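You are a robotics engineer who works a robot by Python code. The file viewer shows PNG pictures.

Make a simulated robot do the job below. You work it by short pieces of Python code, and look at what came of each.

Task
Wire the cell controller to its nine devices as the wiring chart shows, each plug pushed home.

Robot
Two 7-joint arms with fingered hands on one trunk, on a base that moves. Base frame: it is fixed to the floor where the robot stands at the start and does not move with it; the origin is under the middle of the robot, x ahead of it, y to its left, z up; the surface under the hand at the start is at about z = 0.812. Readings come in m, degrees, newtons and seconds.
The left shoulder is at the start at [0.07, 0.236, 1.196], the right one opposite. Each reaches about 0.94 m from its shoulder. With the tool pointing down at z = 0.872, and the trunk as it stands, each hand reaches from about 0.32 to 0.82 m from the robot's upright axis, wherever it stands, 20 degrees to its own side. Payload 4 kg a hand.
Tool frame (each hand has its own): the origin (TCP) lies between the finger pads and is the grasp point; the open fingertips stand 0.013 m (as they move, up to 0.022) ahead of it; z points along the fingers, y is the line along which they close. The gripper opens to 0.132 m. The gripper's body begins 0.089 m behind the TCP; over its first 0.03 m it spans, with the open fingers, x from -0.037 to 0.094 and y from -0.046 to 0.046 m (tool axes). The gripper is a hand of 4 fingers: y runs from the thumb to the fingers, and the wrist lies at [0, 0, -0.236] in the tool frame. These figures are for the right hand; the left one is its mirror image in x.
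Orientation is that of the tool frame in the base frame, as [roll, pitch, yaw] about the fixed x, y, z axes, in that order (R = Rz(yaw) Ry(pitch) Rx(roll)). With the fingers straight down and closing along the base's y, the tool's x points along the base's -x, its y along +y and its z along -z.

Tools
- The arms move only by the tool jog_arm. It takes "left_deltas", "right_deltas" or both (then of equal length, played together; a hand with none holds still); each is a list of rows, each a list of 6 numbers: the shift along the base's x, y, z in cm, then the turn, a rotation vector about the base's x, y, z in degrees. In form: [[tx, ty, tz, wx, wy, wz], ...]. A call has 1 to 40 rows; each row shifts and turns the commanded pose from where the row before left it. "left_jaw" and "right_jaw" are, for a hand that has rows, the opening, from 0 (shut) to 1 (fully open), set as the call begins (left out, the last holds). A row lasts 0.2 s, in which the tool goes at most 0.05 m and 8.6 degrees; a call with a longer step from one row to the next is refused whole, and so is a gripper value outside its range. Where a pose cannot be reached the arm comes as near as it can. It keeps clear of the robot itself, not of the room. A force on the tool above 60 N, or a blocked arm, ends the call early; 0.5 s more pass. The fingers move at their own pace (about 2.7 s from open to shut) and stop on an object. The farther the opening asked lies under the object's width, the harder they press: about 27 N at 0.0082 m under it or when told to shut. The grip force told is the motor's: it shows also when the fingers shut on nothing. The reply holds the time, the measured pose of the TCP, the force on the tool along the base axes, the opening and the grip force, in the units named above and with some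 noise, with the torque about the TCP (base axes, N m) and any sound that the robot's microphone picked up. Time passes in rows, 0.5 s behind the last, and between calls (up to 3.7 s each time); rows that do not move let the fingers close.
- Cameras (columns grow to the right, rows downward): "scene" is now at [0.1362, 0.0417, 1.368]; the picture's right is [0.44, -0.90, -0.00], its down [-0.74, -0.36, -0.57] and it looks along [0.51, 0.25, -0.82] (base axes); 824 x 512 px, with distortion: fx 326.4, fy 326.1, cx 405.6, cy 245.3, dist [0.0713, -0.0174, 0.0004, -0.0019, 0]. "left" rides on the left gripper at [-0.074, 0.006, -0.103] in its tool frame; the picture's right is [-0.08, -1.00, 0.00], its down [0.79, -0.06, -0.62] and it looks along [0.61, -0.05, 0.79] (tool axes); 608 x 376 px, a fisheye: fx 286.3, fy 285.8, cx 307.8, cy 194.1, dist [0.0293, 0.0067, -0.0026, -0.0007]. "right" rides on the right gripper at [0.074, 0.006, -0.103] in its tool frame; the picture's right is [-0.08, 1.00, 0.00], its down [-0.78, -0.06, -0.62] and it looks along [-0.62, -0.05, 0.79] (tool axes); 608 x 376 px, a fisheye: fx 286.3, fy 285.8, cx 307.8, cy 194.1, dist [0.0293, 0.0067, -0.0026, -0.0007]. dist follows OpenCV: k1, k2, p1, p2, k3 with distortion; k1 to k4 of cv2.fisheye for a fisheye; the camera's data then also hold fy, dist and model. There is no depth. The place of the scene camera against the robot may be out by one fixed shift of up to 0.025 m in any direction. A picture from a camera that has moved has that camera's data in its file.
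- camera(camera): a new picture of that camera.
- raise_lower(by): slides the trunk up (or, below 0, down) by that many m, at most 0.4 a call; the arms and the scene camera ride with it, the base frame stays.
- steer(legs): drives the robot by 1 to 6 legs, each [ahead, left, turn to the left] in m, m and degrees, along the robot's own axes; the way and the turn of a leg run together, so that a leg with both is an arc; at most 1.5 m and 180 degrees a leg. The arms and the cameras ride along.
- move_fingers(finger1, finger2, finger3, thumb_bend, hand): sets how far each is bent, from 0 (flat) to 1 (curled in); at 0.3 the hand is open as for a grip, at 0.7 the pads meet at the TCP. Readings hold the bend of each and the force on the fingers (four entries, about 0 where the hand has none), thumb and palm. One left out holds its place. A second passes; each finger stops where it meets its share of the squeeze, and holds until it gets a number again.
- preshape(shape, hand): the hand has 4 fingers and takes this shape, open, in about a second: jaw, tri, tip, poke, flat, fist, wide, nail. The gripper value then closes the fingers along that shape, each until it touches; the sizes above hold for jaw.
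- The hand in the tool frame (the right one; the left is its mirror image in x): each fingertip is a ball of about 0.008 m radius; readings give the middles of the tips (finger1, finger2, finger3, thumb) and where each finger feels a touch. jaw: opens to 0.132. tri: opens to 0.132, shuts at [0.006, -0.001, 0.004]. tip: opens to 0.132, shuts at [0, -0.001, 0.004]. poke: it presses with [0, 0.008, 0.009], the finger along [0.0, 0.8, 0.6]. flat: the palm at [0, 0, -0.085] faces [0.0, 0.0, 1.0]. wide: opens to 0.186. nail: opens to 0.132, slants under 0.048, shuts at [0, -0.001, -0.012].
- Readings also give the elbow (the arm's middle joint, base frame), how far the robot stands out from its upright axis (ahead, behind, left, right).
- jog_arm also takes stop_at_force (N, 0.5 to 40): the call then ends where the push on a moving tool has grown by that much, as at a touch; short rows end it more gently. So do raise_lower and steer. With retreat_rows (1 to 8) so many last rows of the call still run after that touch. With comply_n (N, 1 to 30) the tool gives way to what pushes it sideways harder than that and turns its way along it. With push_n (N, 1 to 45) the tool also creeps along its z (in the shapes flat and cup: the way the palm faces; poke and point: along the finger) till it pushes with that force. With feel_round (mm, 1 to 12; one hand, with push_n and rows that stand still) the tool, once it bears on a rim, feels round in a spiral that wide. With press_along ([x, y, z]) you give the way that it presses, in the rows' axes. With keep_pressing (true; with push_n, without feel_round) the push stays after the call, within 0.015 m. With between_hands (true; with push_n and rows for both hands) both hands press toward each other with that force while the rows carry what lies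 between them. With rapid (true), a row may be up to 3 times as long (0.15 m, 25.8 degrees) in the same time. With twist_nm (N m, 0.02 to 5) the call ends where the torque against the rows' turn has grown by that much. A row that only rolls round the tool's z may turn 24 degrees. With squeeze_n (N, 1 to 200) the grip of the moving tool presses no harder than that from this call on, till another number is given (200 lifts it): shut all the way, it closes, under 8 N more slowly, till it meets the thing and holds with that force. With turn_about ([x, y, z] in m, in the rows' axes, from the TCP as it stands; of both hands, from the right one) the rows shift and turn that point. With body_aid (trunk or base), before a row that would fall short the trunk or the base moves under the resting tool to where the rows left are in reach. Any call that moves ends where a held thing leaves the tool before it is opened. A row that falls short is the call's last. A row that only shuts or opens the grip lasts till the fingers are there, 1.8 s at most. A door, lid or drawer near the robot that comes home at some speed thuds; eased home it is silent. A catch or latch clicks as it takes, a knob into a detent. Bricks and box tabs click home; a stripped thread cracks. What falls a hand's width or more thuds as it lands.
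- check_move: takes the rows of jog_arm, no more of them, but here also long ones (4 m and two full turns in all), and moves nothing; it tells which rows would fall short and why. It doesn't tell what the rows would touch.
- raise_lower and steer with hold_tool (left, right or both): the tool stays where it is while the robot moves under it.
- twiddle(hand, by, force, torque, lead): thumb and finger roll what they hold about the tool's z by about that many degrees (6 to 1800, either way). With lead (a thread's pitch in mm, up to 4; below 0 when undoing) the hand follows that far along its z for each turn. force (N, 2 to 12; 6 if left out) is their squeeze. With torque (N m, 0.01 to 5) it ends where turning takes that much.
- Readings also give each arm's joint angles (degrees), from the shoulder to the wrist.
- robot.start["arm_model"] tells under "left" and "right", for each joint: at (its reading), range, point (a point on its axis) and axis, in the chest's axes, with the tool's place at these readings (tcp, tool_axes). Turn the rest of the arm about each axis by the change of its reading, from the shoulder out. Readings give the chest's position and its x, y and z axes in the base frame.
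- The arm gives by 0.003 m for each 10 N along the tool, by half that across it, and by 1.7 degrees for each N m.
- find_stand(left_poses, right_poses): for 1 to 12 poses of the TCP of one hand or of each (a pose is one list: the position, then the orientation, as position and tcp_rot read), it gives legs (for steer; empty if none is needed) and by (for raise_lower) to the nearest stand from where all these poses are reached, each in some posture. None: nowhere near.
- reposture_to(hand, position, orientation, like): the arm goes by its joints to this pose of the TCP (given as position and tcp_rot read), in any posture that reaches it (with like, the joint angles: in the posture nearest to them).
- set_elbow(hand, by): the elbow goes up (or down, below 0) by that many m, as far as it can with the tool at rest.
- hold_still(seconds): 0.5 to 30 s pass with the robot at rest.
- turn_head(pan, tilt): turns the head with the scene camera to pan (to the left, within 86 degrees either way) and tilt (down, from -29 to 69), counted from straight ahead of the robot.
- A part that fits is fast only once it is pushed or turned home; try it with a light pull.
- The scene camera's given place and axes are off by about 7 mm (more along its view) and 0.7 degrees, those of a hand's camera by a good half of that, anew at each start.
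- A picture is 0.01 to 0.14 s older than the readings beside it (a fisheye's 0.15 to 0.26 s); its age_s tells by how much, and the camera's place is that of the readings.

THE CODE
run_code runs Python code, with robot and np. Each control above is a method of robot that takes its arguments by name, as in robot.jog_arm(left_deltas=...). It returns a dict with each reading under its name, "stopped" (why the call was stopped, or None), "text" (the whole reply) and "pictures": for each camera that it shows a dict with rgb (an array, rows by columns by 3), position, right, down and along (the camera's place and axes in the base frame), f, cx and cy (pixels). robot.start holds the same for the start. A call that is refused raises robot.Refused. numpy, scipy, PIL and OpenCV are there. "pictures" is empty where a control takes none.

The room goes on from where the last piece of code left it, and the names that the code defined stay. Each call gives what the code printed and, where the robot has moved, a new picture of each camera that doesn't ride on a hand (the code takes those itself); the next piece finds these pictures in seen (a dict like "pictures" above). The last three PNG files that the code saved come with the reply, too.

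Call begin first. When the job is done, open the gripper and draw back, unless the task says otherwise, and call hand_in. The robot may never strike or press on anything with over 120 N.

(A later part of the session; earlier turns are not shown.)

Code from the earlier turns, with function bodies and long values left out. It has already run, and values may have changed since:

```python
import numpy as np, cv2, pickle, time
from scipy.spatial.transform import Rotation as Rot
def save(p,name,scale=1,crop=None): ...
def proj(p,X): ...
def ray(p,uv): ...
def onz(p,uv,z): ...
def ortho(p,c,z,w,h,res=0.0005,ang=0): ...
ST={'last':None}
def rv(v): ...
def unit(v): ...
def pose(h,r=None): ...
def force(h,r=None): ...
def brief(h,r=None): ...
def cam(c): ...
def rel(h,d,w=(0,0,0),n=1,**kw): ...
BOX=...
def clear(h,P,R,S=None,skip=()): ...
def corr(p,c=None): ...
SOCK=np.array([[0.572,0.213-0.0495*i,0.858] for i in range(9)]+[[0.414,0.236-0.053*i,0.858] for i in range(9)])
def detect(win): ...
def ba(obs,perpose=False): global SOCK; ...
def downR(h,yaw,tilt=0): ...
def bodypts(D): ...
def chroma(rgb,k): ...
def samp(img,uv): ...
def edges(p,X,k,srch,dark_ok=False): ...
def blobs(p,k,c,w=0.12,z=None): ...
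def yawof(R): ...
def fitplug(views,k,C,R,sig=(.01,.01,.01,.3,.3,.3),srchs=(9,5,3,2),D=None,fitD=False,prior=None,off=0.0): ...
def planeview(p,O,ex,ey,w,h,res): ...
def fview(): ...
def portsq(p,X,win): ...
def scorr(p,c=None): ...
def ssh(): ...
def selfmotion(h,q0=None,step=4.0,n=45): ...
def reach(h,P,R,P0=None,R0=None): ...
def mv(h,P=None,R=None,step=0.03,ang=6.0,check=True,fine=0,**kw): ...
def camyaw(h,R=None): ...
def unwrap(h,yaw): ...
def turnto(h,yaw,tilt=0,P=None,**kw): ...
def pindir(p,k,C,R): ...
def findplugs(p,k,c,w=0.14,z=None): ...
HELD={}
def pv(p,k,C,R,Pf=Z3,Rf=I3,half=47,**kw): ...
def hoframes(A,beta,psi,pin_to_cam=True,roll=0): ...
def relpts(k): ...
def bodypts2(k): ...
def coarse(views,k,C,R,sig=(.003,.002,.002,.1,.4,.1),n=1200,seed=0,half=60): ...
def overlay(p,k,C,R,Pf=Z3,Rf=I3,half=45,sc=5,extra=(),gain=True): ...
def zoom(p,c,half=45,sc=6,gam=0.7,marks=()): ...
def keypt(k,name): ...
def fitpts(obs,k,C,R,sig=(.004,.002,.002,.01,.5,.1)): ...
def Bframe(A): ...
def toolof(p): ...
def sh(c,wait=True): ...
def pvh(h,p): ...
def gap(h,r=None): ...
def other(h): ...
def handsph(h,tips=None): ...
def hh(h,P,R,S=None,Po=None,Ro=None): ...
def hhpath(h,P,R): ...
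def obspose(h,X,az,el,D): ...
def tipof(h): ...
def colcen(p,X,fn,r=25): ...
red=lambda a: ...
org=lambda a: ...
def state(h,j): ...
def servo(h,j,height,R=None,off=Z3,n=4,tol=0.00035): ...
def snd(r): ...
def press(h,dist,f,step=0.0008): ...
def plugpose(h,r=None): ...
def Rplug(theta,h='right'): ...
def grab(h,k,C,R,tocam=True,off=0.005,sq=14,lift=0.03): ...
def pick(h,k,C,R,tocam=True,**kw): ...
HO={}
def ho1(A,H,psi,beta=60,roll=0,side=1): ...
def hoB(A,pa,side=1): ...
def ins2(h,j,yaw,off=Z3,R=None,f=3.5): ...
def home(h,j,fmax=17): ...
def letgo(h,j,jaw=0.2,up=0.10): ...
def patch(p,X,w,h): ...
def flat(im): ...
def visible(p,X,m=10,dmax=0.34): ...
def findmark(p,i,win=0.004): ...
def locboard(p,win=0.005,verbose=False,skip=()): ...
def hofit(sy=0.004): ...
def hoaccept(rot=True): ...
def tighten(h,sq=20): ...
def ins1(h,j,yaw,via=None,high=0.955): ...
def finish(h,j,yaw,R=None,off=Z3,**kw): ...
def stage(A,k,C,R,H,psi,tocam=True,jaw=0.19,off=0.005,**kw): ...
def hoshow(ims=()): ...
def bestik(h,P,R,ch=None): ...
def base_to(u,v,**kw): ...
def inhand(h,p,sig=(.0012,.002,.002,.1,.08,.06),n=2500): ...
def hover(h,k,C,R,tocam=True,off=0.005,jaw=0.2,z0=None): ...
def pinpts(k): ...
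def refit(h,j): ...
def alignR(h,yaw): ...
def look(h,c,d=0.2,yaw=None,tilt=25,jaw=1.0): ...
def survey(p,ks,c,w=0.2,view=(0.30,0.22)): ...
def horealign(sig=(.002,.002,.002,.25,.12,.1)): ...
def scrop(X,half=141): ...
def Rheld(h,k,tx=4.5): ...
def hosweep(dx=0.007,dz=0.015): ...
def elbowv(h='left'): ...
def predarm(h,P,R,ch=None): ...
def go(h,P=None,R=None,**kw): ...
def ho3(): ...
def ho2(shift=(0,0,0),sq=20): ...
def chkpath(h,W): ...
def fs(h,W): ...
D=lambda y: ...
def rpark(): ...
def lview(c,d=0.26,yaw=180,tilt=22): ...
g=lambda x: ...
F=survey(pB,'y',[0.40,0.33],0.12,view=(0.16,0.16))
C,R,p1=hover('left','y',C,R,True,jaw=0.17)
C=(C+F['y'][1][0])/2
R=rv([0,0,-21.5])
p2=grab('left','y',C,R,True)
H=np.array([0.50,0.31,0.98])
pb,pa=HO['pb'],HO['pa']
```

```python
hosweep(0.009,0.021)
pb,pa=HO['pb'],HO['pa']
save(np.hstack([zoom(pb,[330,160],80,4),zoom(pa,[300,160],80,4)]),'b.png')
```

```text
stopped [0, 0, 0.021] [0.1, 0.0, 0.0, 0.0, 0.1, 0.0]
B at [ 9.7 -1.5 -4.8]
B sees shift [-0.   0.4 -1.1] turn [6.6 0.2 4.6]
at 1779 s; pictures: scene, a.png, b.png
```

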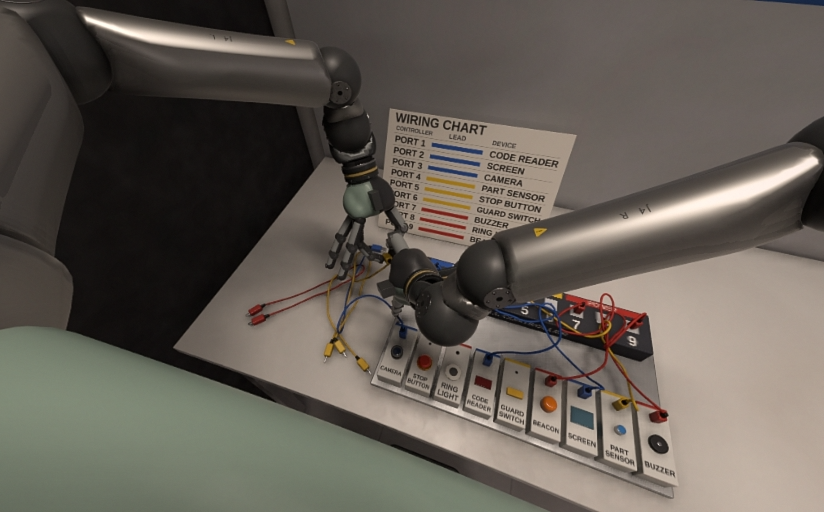

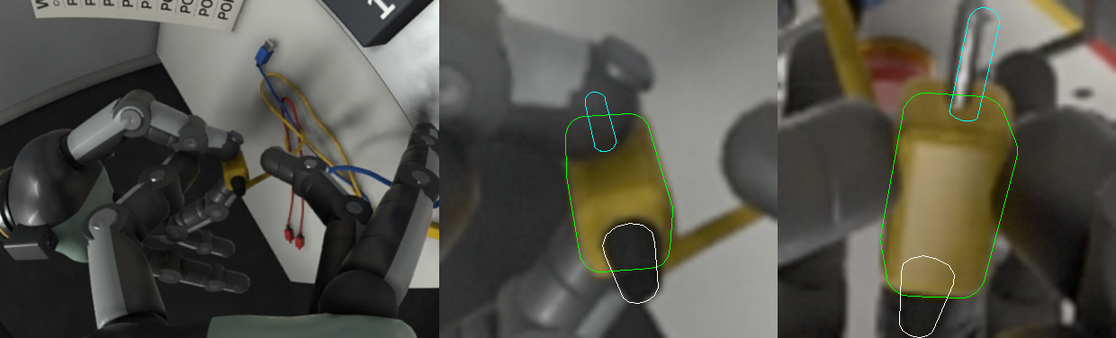

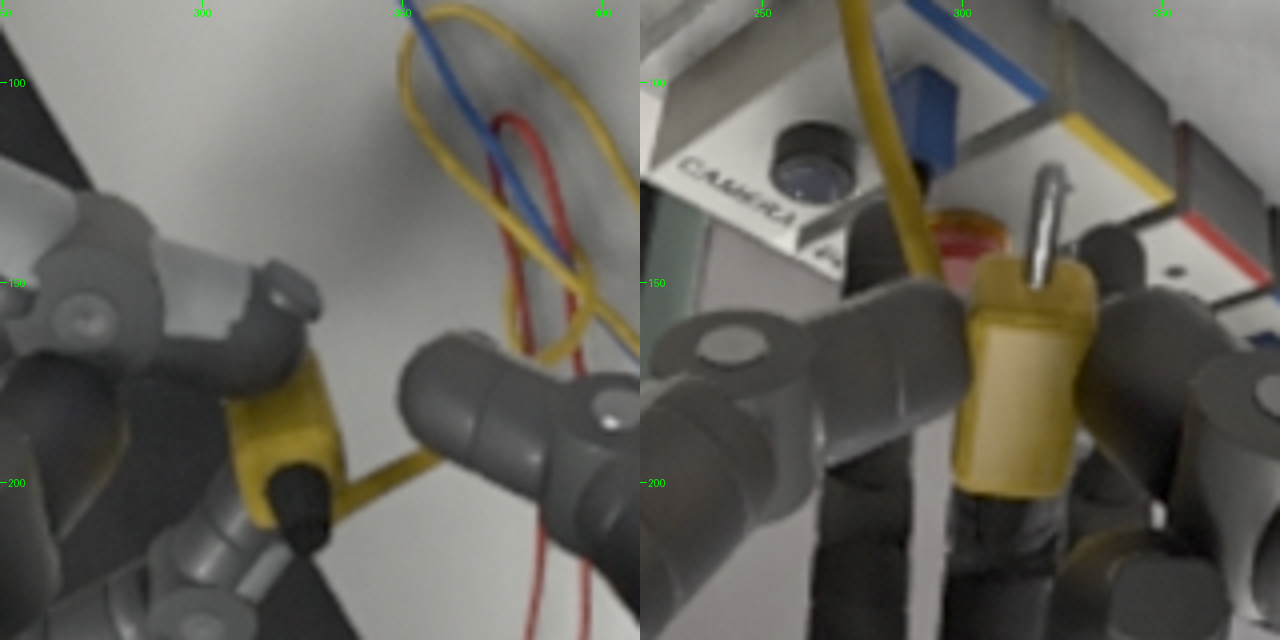

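```python
RB=HO['RB']; r=rel('right',RB@[-0.0095,0,0],n=4); print(force('right'),force('left'))
hosweep(0.0,0.003)
pb,pa=HO['pb'],HO['pa']
save(np.hstack([zoom(pb,[330,160],80,4),zoom(pa,[300,160],80,4)]),'b.png')
```

```text
[0.2029 0.7803 0.2   ] [-0.037  -0.0929 -1.3   ]
B at [ 0.3 -1.1 -1.5]
B sees shift [-0.4 -0.1 -0. ] turn [5.8 0.1 6.1]
at 1784 s; pictures: scene, a.png, b.png
```

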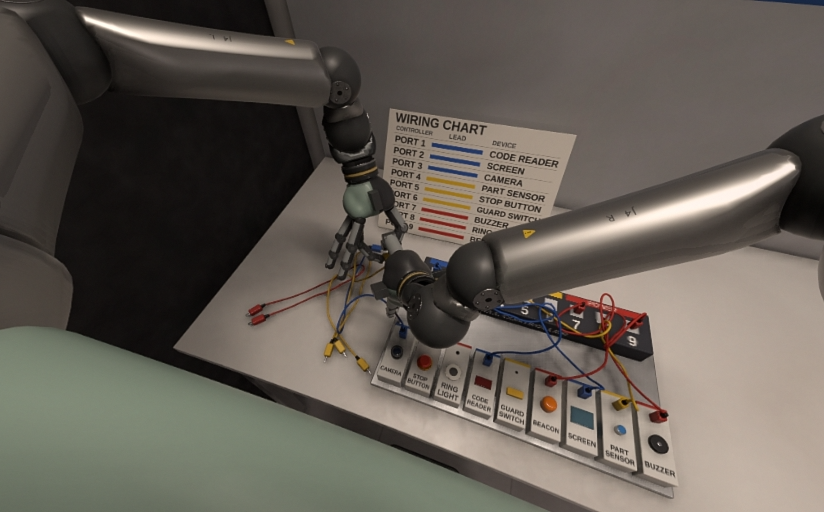

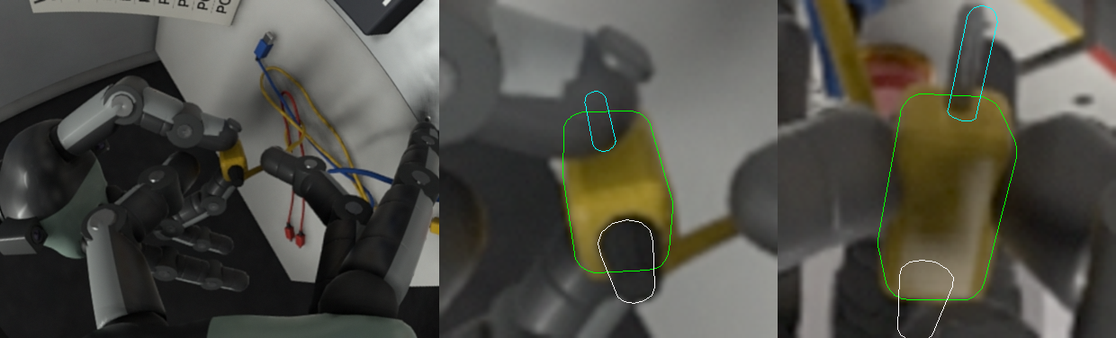

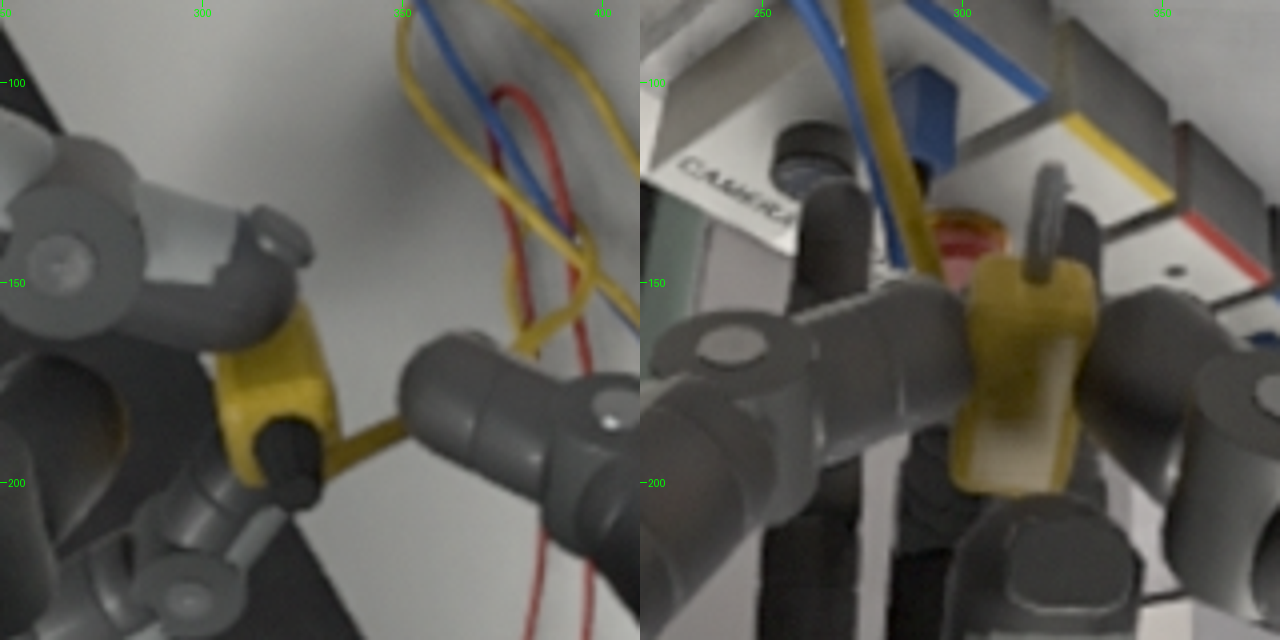

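```python
o=ho2(shift=(0,0.0,0.0))
turnto('left',45,0,[0.54,0.46,1.08]); brief('left'); print(elbowv())
go('right',[0.48,0.25,0.965],D(-45),step=0.015,ang=4); brief('right')
ims=ins1('right',10,180,via=[[0.46,0.21,0.96]])
save(np.hstack([ims[0],o[0]]),'a.png',1.0); brief('right')
```

```text
B grip 0.026 [0.1, 18.9, 0.0, 0.0, 18.2, 0.0] [None, [0.0002, 0.0086, 0.0053], None, [0.0016, -0.0065, 0.0044]] [0.  0.1 0.1]
B holds [0.0001 0.0002 0.0058] [ 0.046 -0.096  0.994] [ 0.08 -0.99 -0.1 ] 
L t 1799.8 p [0.5411 0.4611 1.08  ] z [-0.  0. -1.] y [-0.71  0.71  0.  ] F [ 0.3 -0.   0.1] w 0.0473 g 0.1 q [127, 50, -127, 108, -76, 20, -83] stop: None
0.6251785081958927
R t 1803.3 p [0.4802 0.2516 0.9666] z [-0.  0. -1.] y [-0.71 -0.7  -0.  ] F [0.4 0.4 0.9] w 0.1053 g 18.6 q [100, -7, -107, 88, -71, 10, -39] stop: None
holds [0.     0.0002 0.0067] [ 0.039 -0.118  0.992] [ 0.064 -0.991 -0.121] board 8
F [0.3 0.2 0.1]
R t 1816.9 p [0.4125 0.191  0.8938] z [ 0.  0. -1.] y [-0.  1.  0.] F [0.3 0.2 0.1] w 0.1053 g 18.6 q [94, 0, -113, 106, -67, -3, 105] stop: None
at 1817 s; pictures: scene, a.png
```

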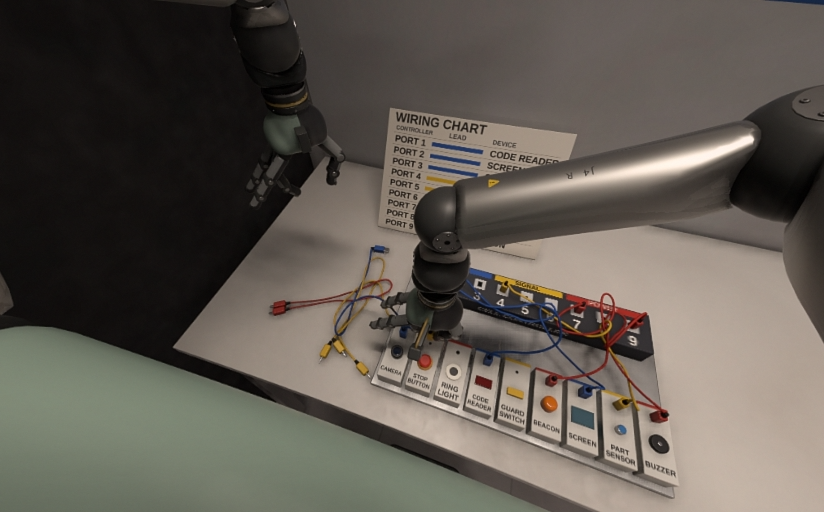

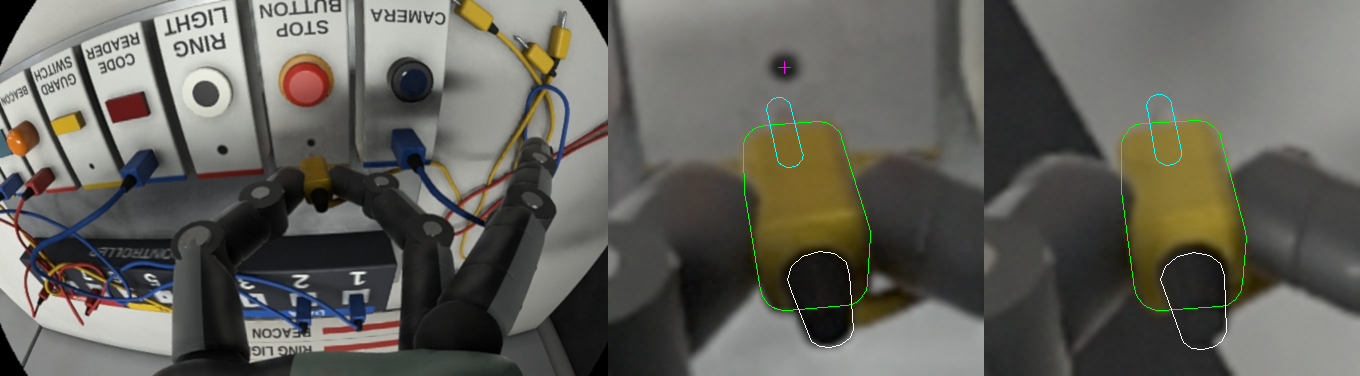

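```python
finish('right',10,180,jaw=0.19); brief('right')
```

```text
servo [ 0.03 -1.12 11.23] 7.0 8
 servo [0.22 0.01 3.12] 0.2 8
 press 3.1 mm F [ 0.2  1.1 -0.3] stopped in row 7 (right hand): the force on the tool changed []
 tip [ 0.5 -0.5  1. ] [-0.6 -0.4  0.4] 8
  probe [ 0.6 -0.5  0.7] [-0.3  0.2  4.1]
  probe [ 0.4 -0.5  0.4] [-0.5  0.1  7.4]
R t 1823.9 p [0.4111 0.1871 0.8824] z [ 0.04  0.12 -0.99] y [-0.    0.99  0.12] F [-0.5  0.1  7.4] w 0.105 g 20.6 q [92, 6, -115, 112, -60, -11, 103] stop: None
at 1824 s; pictures: scene, a.png
```

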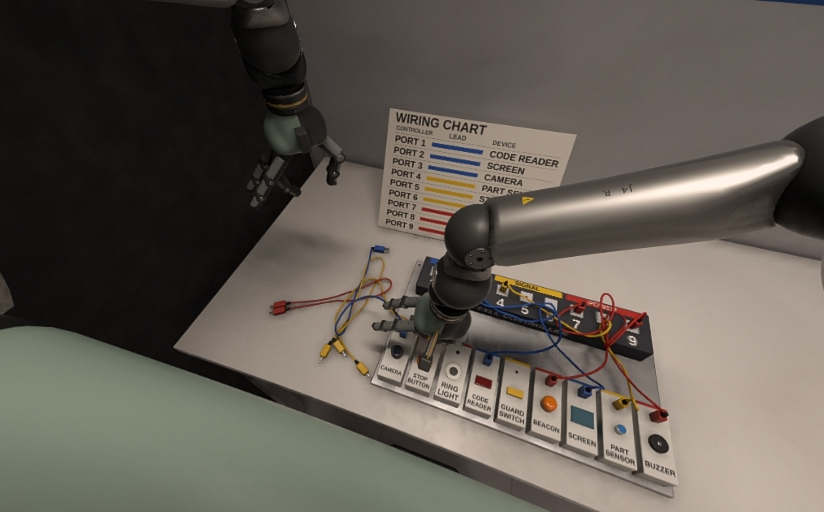

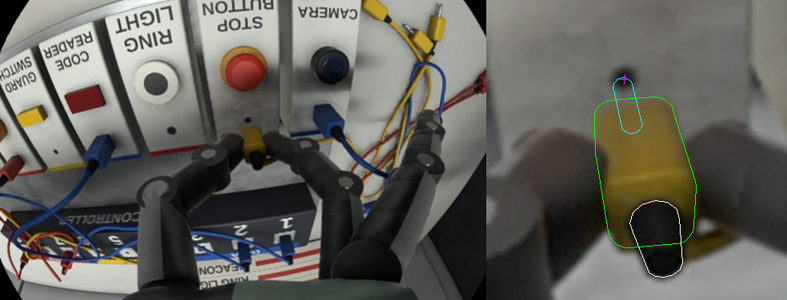

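```python
r=rel('right',[0,0,0.002],n=2); q1,js,e=state('right',10); print(e*1000,force('right'))
r=rel('right',[0,0,0.005],n=2); q2,js,e=state('right',10); print(e*1000,force('right'))
def zz(q,j,half=22,sc=12):
    c=proj(q,SOCK[j])[0]+[0,8]; z=zoom(q,c,half,sc,gam=1.0,marks=[SOCK[j]]).astype(np.float32); return np.clip((z-20)*1.7,0,255).astype(np.uint8)
save(np.hstack([zz(q1,10),zz(q2,10)]),'a.png')
for q in (q1,q2): print(proj(q,q['tool'][0]+q['tool'][1]@tipof('right')),proj(q,SOCK[10]))
```

```text
[ 0.5275 -0.1735  0.728 ] [-0.3262 -0.333   2.68  ]
[-0.018  -0.2257  4.8487] [-0.3606  0.1758  0.16  ]
[[308.8794 151.3232]] [[308.9593 149.8665]]
[[308.8794 151.3232]] [[308.2715 147.1143]]
at 1826 s; pictures: scene, a.png
```

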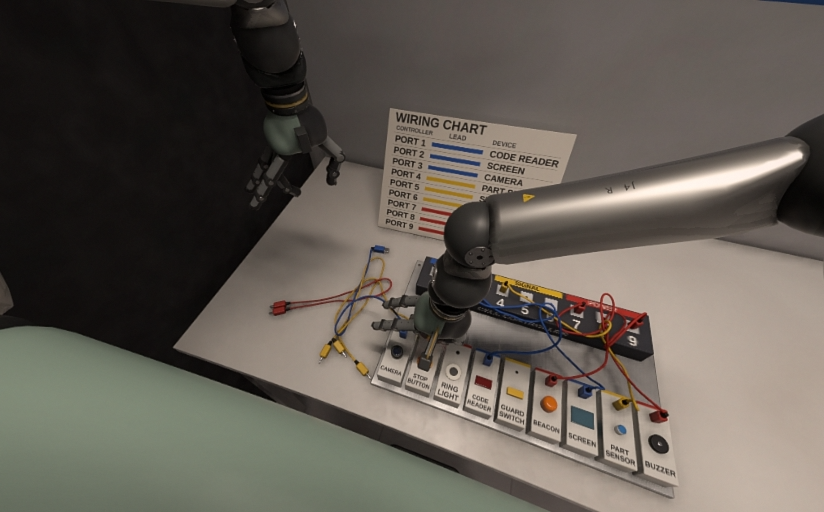

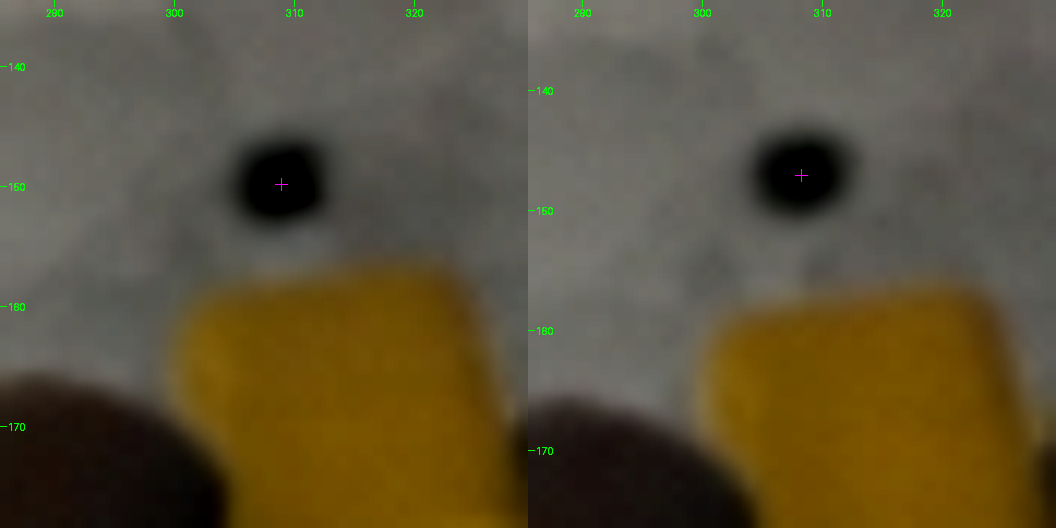

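```python
X=onz(q1,[308.2,154.8],SOCK[10][2])[0]; P,R=q1['tool']; print('tip by contact',R.T@(X-P),'model',tipof('right'),(X-SOCK[10])*1000)
r=rel('right',[0,0,0.045],n=6); P,R=pose('right'); Xp=P+R@HELD['right'][1]
for az,el,Dd in ((60,20,0.2),(40,20,0.2),(20,25,0.2),(60,30,0.22),(120,20,0.22)):
    Po,Ro=obspose('left',Xp,az,el,Dd); print(az,el,Po.round(3),hh('left',Po,Ro),clear('left',Po,Ro),predarm('left',Po,Ro)[0],reach('left',Po,Ro)[0])
```

```text
tip by contact [-0.0017 -0.0036  0.034 ] model [ 0.0011 -0.003   0.0332] [ 3.2806 -0.6845  0.    ]
60 20 [0.443 0.251 0.946] 0.0032553025596397354 (0.0495, 'dplugs', [-0.0, 0.032, 0.005]) 0.6234417960618108 True
40 20 [0.462 0.236 0.946] -0.006822785997527087 (0.0526, 'dplugs', [-0.0, 0.032, 0.005]) 0.6169057005682858 True
20 25 [0.474 0.215 0.952] 0.011841494714544662 (0.0673, 'dplugs', [-0.0, 0.032, 0.005]) 0.6128836556435779 True
60 30 [0.448 0.263 0.968] -0.0022551914587738368 (0.0736, 'dplugs', [-0.0, 0.032, 0.005]) 0.6225514085500945 True
120 20 [0.362 0.263 0.953] -0.007574800329520541 (0.0626, 'dplugs', [-0.001, -0.033, 0.003]) 0.6906095251192113 False
at 1828 s; pictures: scene
```

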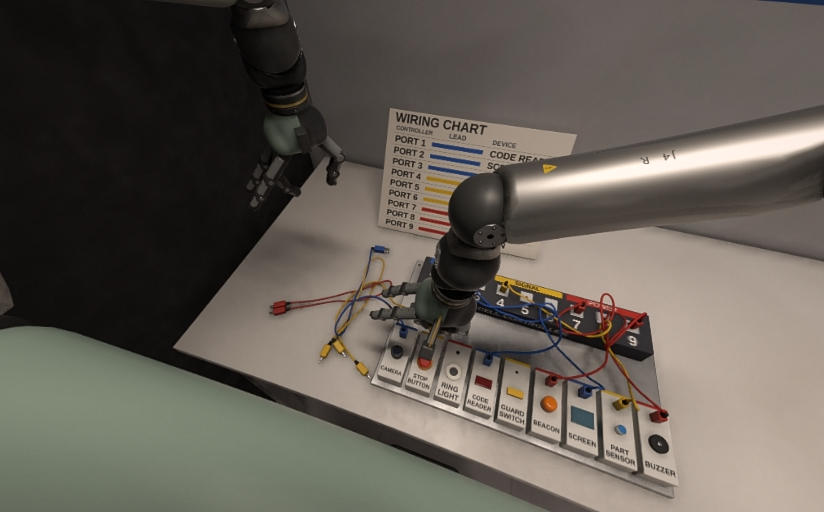

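```python
q=sh('right'); k,Ct,Rt=HELD['right']
tip=np.array([-0.0017,-0.0036,0.034]); outs=[]
for cx in (-0.002,-0.001,0.0,0.001):
    C1,R1,Dm,info=fitplug([(qq,*qq['tool']) for qq in (q,q2)],'y',np.array([cx,0,0.007]),Rt,sig=(1e-5,.002,.002,.1,.1,.1),srchs=(4,3,2))
    print(cx,C1,R1[:,0].round(3),C1+R1@keypt('y','tip'),info); outs.append(overlay(q,'y',C1,R1,*q['tool'],half=40,sc=4))
save(np.hstack([zoom(q,[314,176],40,4)]+outs),'a.png')
```

```text
-0.002 [-0.002   0.0005  0.0085] [ 0.06  -0.144  0.988] [-0.0004 -0.0033  0.035 ] [(48, 0.19), (48, 0.19)]
-0.001 [-0.001   0.0005  0.0073] [ 0.026 -0.139  0.99 ] [-0.0003 -0.0032  0.0338] [(48, 0.18), (48, 0.17)]
0.0 [-0.      0.0005  0.0061] [-0.01  -0.132  0.991] [-0.0003 -0.003   0.0326] [(49, 0.17), (49, 0.16)]
0.001 [0.001  0.0005 0.0048] [-0.042 -0.127  0.991] [-0.0001 -0.0029  0.0313] [(50, 0.19), (49, 0.16)]
at 1828 s; pictures: scene, a.png
```

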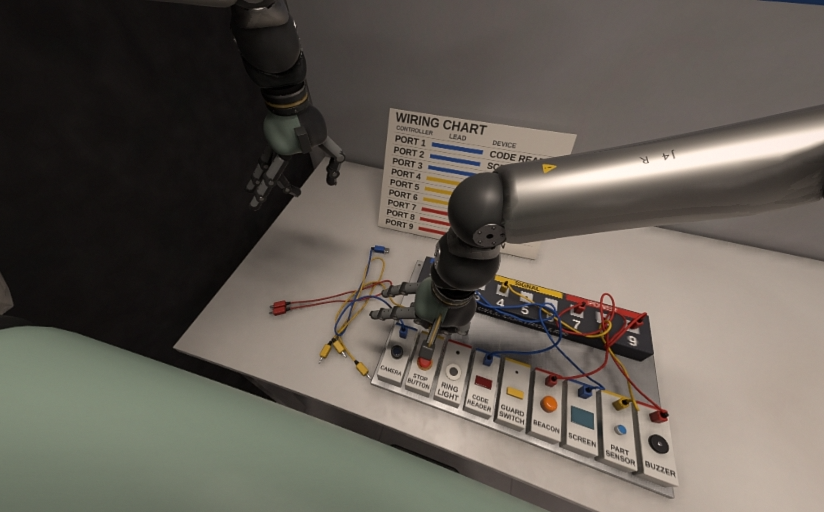

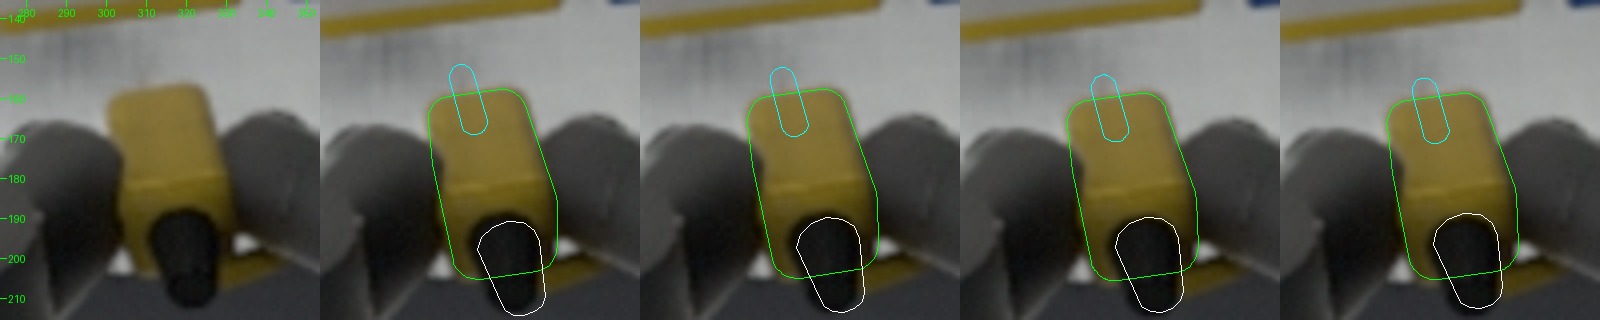

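```python
def setheld(h,C,tip):
    k,Ct,Rt=HELD[h]; d=unit(np.array(tip)-C); a=np.cross(Rt[:,0],d); R=Rot.from_rotvec(a).as_matrix()@Rt
    HELD[h]=[k,np.array(tip)-d*keypt(k,'tip')[0],R]
setheld('right',np.array([-0.0005,0.0004,0.0074]),[-0.0009,-0.0032,0.034])
r=rel('right',[0,0,-0.038],n=8,stop_at_force=3); print(r['stopped'])
finish('right',10,180,jaw=0.19); brief('right')
```

```text
None
 servo [ 2.79 -0.07  9.88] 3.3 9
 servo [ 0.01 -0.66  3.59] 0.3 9
 servo [ 0.21 -0.15  2.86] 0.0 9
 press 3.2 mm F [-0.2 -0.7  2. ] stopped in row 7 (right hand): the force on the tool changed []
 tip [ 0.1  0.4 -0.5] [-0.2 -0.9  1.9] 8
  probe [ 0.2 -0.3 -2.1] [-0.1 -1.6  1.2]
  probe [-0.2 -0.1 -3.6] [-1.  -2.3  2.7]
   [-0.7 -0.5 -5.5] [-0.5 -0.4  2.6] []
   [-0.7 -0.4 -8.1] [-0.5 -1.2  5.8] []
   [-0.6 -0.2 -9.6] [-0.9 -1.4  9.4] []
   [ -0.6  -0.1 -13.1] [-0.8 -1.3  8.7] ['heard: snap']
   [ -0.7  -0.2 -14.7] [-1.1 -1.3 10.3] []
   [ -0.9  -0.1 -15. ] [-0.3 -2.  14.5] []
released [] None
R t 1854.8 p [0.4103 0.1869 0.9688] z [-0.01  0.13 -0.99] y [0.01 0.99 0.13] F [-0.1 -0.3 -0.2] w 0.0263 g 0.0 q [99, 10, -106, 116, -66, 1, 106] stop: None
at 1855 s; pictures: scene, a.png
```

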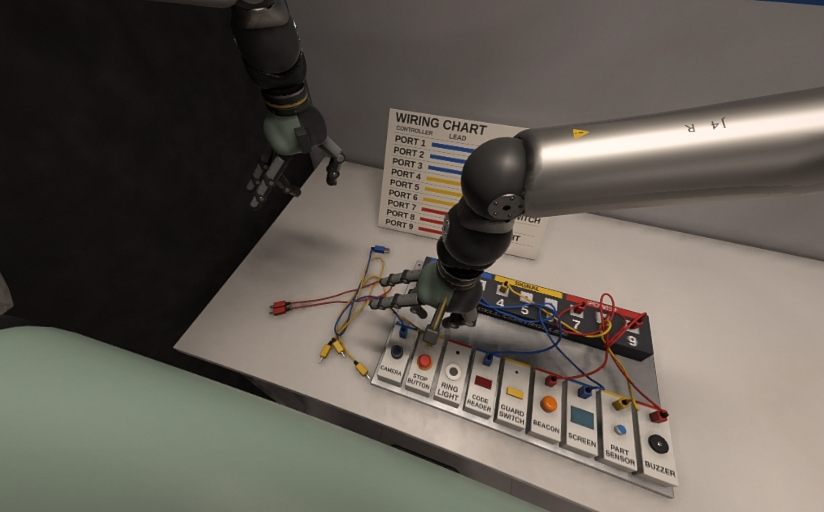

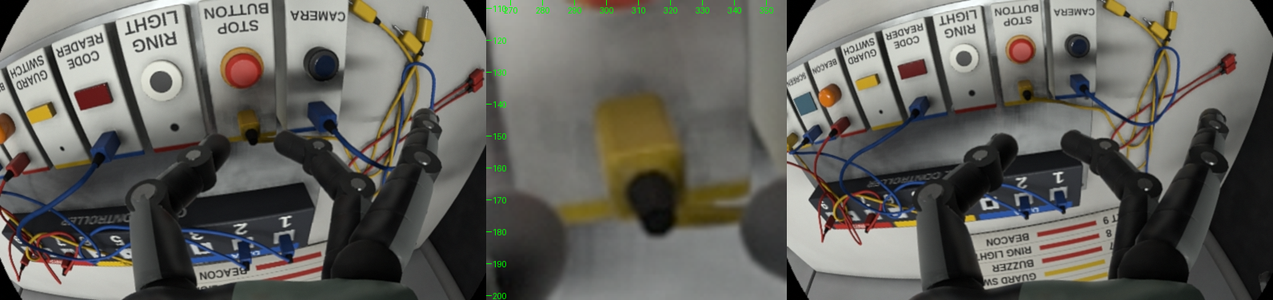

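```python
rpark()
pA=lview([0.48,0.40],0.26,180)
F=survey(pA,'byr',[0.48,0.42],0.36,view=(0.36,0.38)); save(g(pA['rgb']),'b.png',2.0)
```

```text
R t 1860.7 p [ 0.502  -0.0204  1.098 ] z [-0.  0. -1.] y [-0.86 -0.5   0.  ] F [ 0.7  0.1 -1.2] w 0.0263 g 0.1 q [126, 34, -118, 118, -70, 23, -40] stop: None
elbow 0.576
b 0 [0.6316 0.3853 0.8064] -85 [(70, 0.16)] [102.  41.]
y 0 [0.3602 0.3715 0.8065] -118 [(50, 0.08)] [113.  32.]
y 1 [0.3445 0.3941 0.8064] 177 [(70, 0.17)] [125.  30.]
y 2 [0.3337 0.3068 0.8065] -115 [(70, 0.1)] [103.  34.]
r 0 [0.4027 0.5391 0.8066] 6 [(39, 0.31)] [125. 101.]
at 1869 s; pictures: scene, a.png, b.png
```

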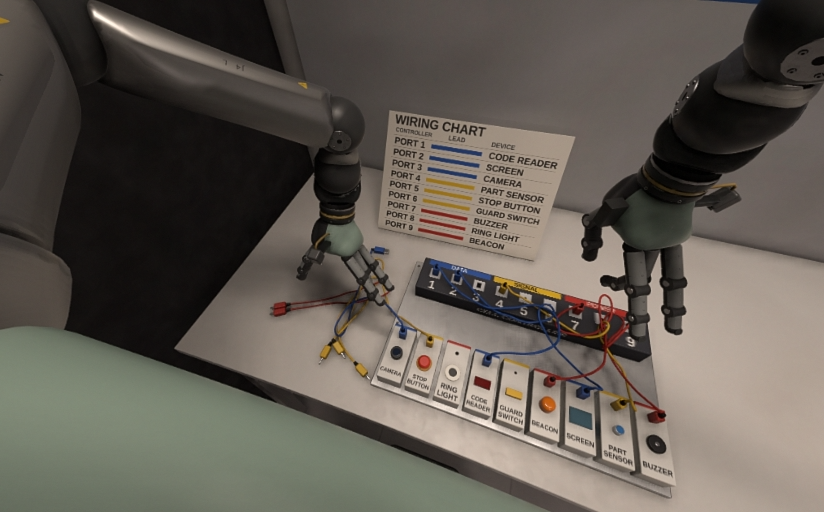

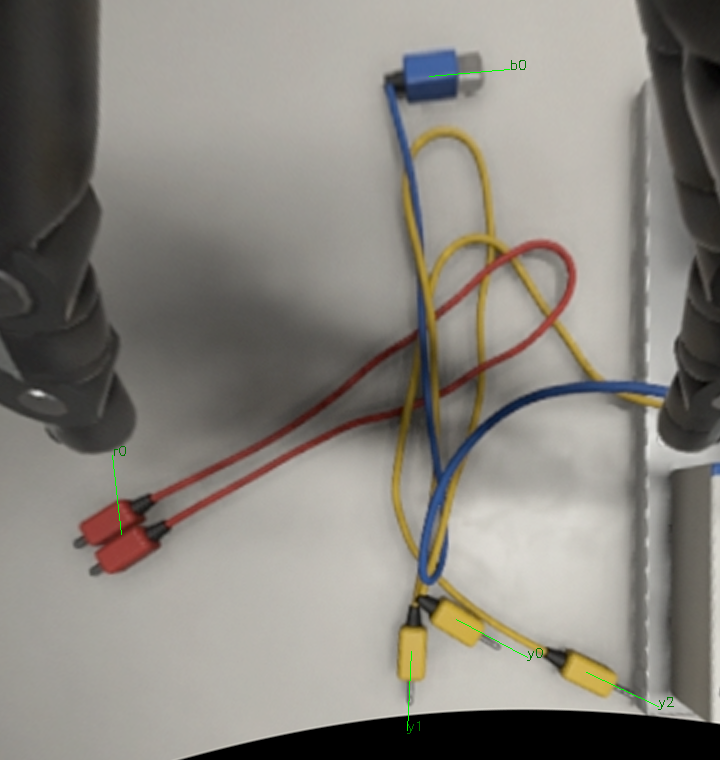

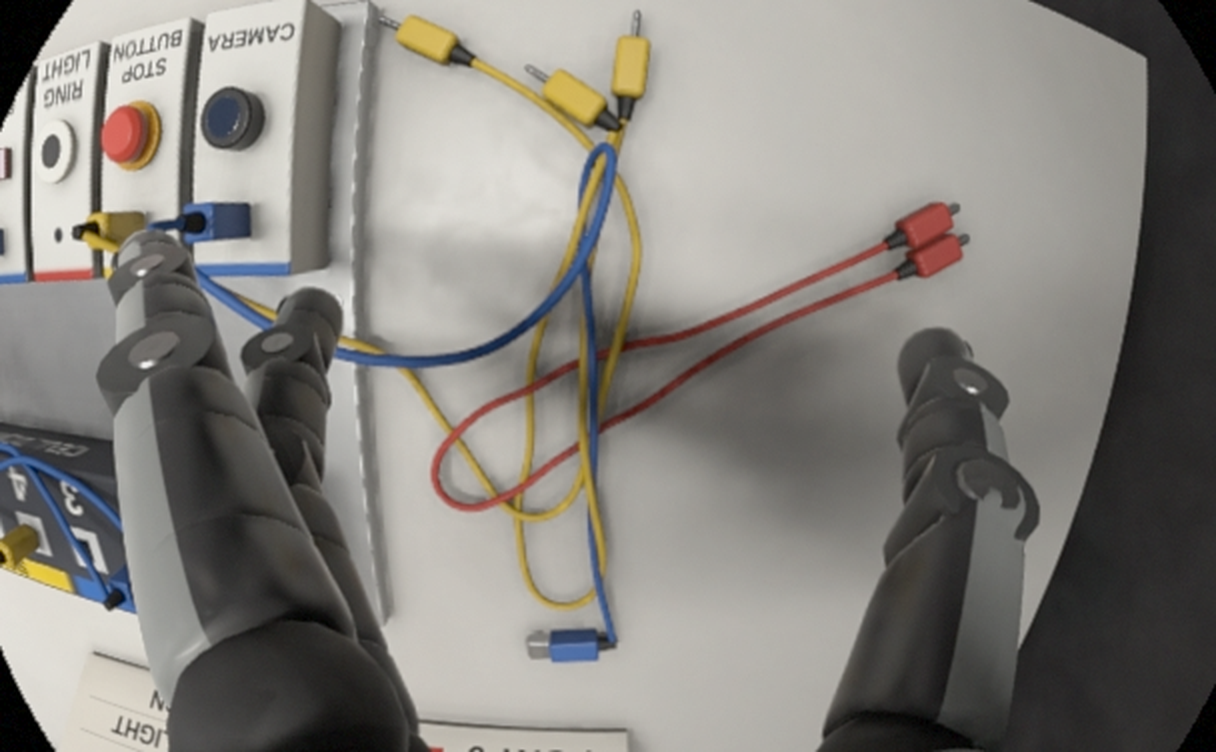

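```python
pB=lview([0.42,0.385],0.205,180,tilt=15)
pC=lview([0.53,0.385],0.19,100,tilt=15)
pD=lview([0.41,0.385],0.19,100,tilt=0)
save(np.hstack([g(ortho(p_,[0.48,0.37],0.805,0.12,0.33,0.00028)[0]) for p_ in (pB,pC,pD)]),'a.png')
```

```text
elbow 0.601
elbow 0.527
ELBOW at 0.658
elbow 0.658
at 1879 s; pictures: scene, a.png
```

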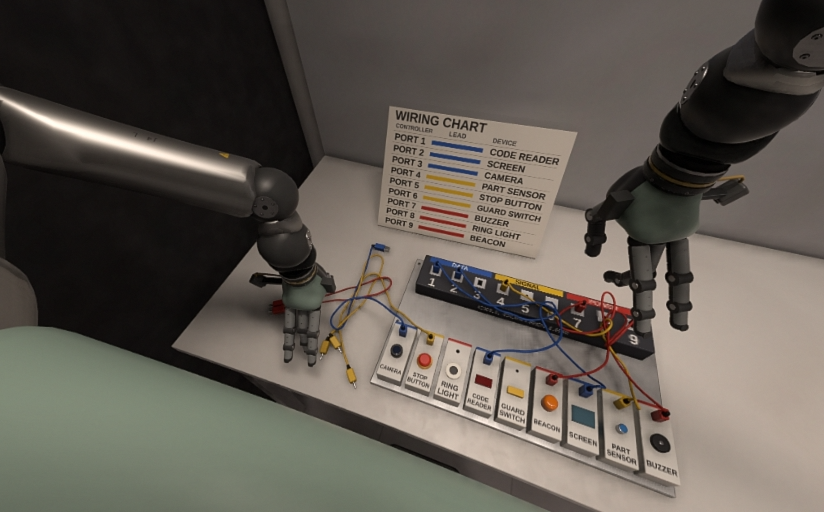

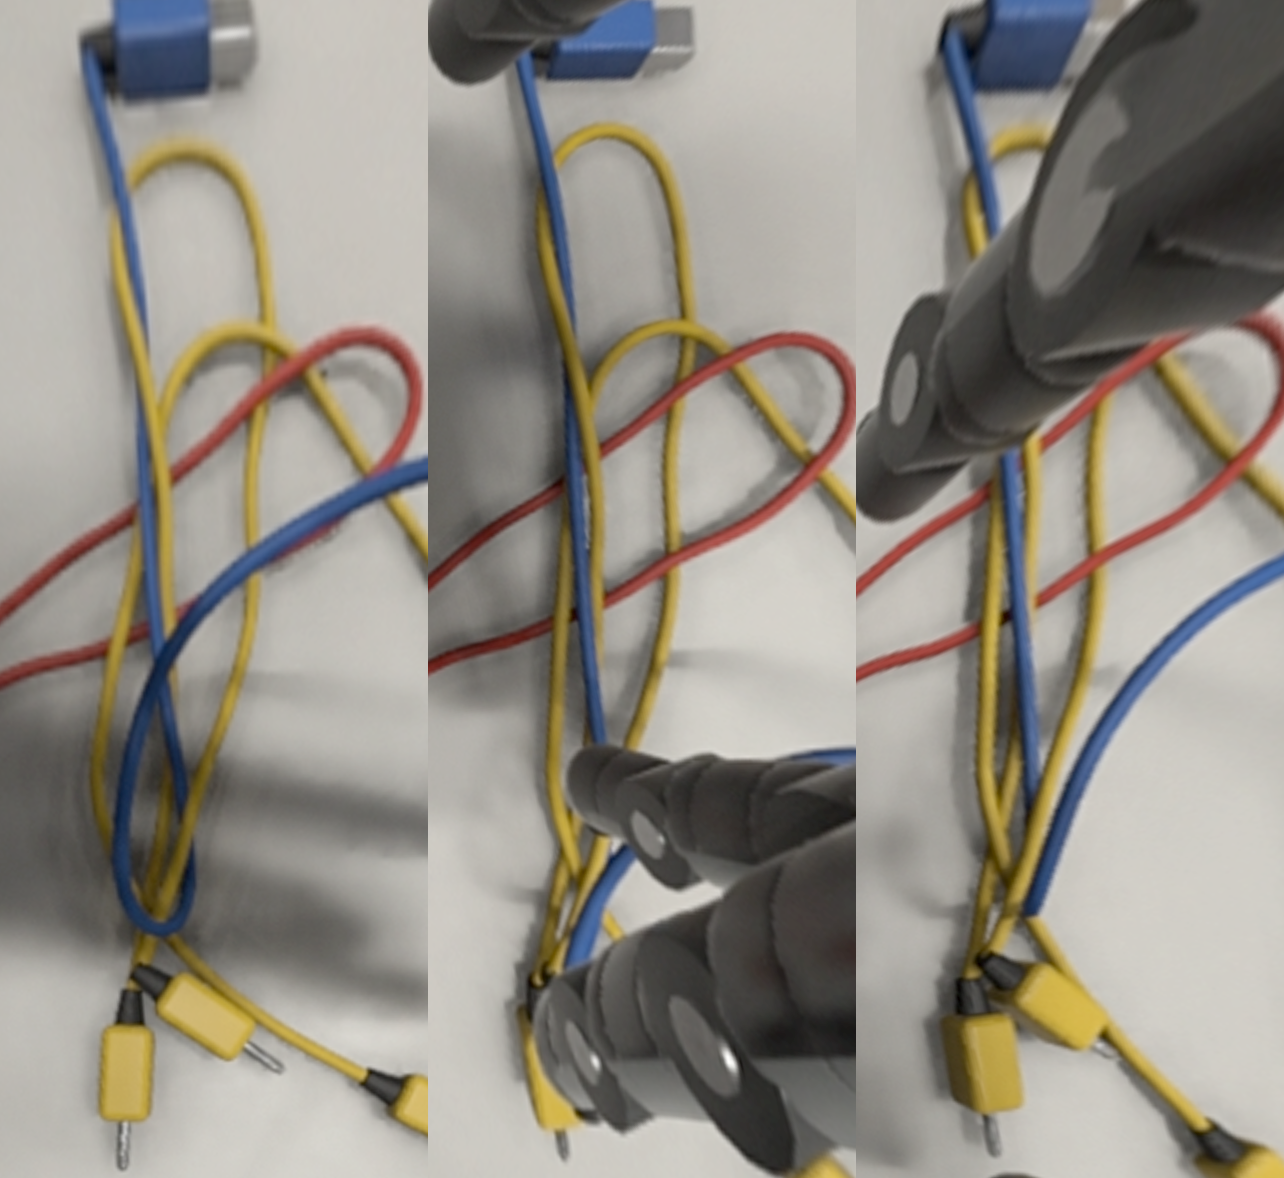

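```python
go('left',[0.48,0.38,0.97],downR('left',95),jaw=0.16); print(elbowv())
print(onz(pA,[[626/2,729/2],[425/2,717/2]],0.80))
ps=cam('scene'); save(ps,'a.png',2.0,crop=(330,80,630,300)); print(ps['position'])
```

```text
0.6177289281327738
[[0.7101 0.4205 0.8   ]
 [0.7125 0.2913 0.8   ]]
[0.1806 0.1703 1.4963]
at 1881 s; pictures: scene, a.png
```

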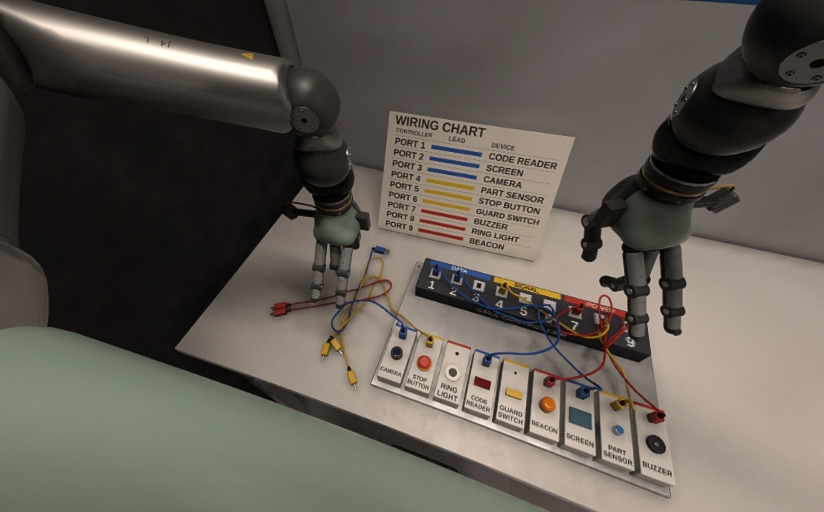

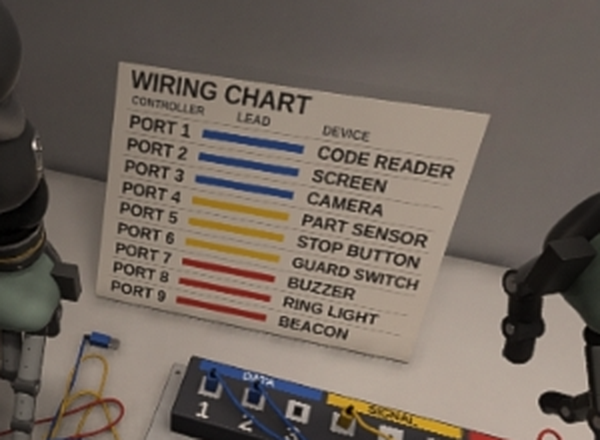

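```python
px=lambda x,y:[330+x/2,80+y/2]
B_=onz(ps,[px(96,296),px(407,361)],0.80); print(B_)
for uv,v in ((px(120,62),B_[0,1]),(px(490,115),B_[1,1])):
    r_=ray(ps,uv)[0]; print(ps['position']+r_*(v-ps['position'][1])/r_[1])
```

```text
[[0.7269 0.4333 0.8   ]
 [0.7493 0.0109 0.8   ]]
[0.8584 0.4333 1.076 ]
[0.9282 0.0109 1.0463]
at 1881 s; pictures: none, as the robot has not moved
```

```python
BOX.pop('chart',None)
for i,z in enumerate(np.arange(0.80,1.10,0.04)): BOX['chart%d'%i]=((0.706+0.33*(z-0.8),-0.01,z),(0.93,0.435,z+0.04))
C,R=F['b'][0]
C,R,p1=hover('left','b',C,R,False,jaw=0.16); brief('left'); print(elbowv())
save(pv(p1,'b',C,R),'a.png')
```

```text
hover [0.6285 0.3845 0.8064] -88.2 moved [-0.0031 -0.0008 -0.    ]
L t 1885.4 p [0.6323 0.3813 0.8497] z [-0.  0. -1.] y [-1.   -0.09  0.  ] F [-0.2  0.2  0.1] w 0.0218 g 0.1 q [91, 28, -123, 75, -59, 8, -36] stop: None
0.5169021384350482
at 1885 s; pictures: scene, a.png
```

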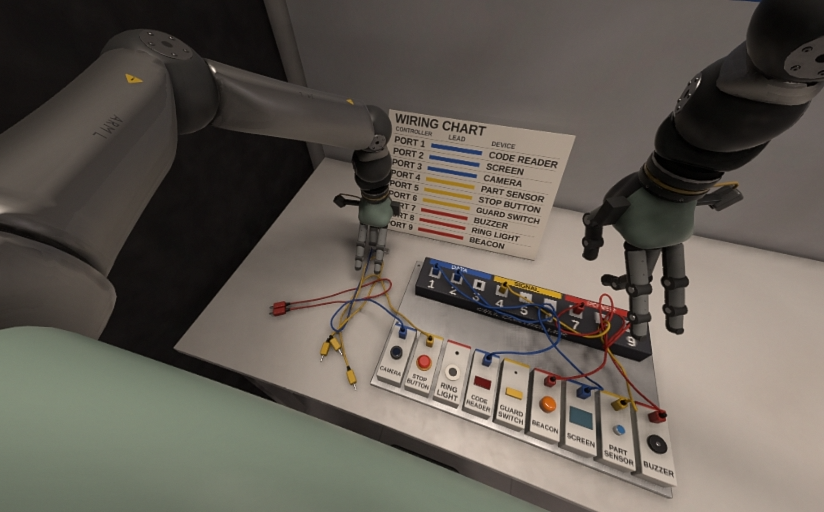

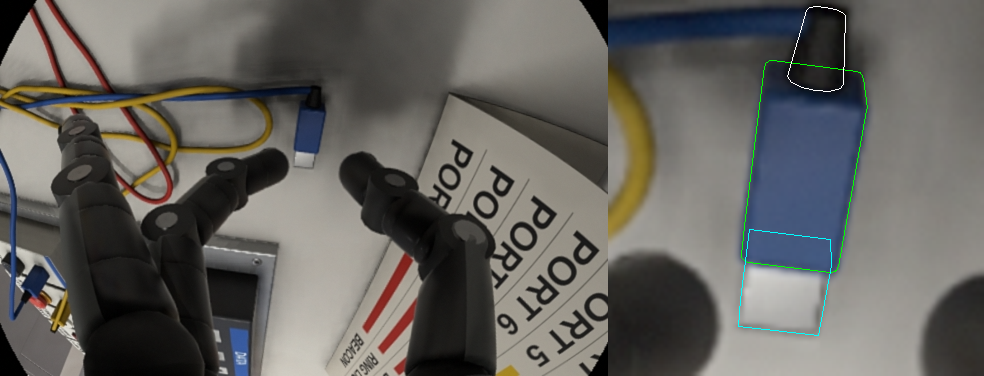

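```python
print(ST['last']['left_fingertips'])
yv=downR('left',yawof(R)+180)[:,1]
p2=grab('left','b',C-0.003*yv,R,False,lift=0.04)
save(pv(p2,*HELD['left'],*p2['tool']),'a.png')
```

```text
[[-0.0229, 0.1015, -0.0098], [0.0006, 0.0191, 0.0055], [0.0227, 0.1007, -0.0114], [0.0006, -0.0203, 0.0038]]
touch z 0.8158 xy err [ 0.0007 -0.0008] [0.0, 0.1, 0.1, 0.0, 0.0, 0.1]
grip 0.0257 [0.0, 12.6, 0.1, 0.0, 12.8, 0.0]
in hand [-0.0055  0.0001  0.0072] [ 1.   -0.02 -0.02] [-0.02  0.02 -1.  ]
at 1900 s; pictures: scene, a.png
```

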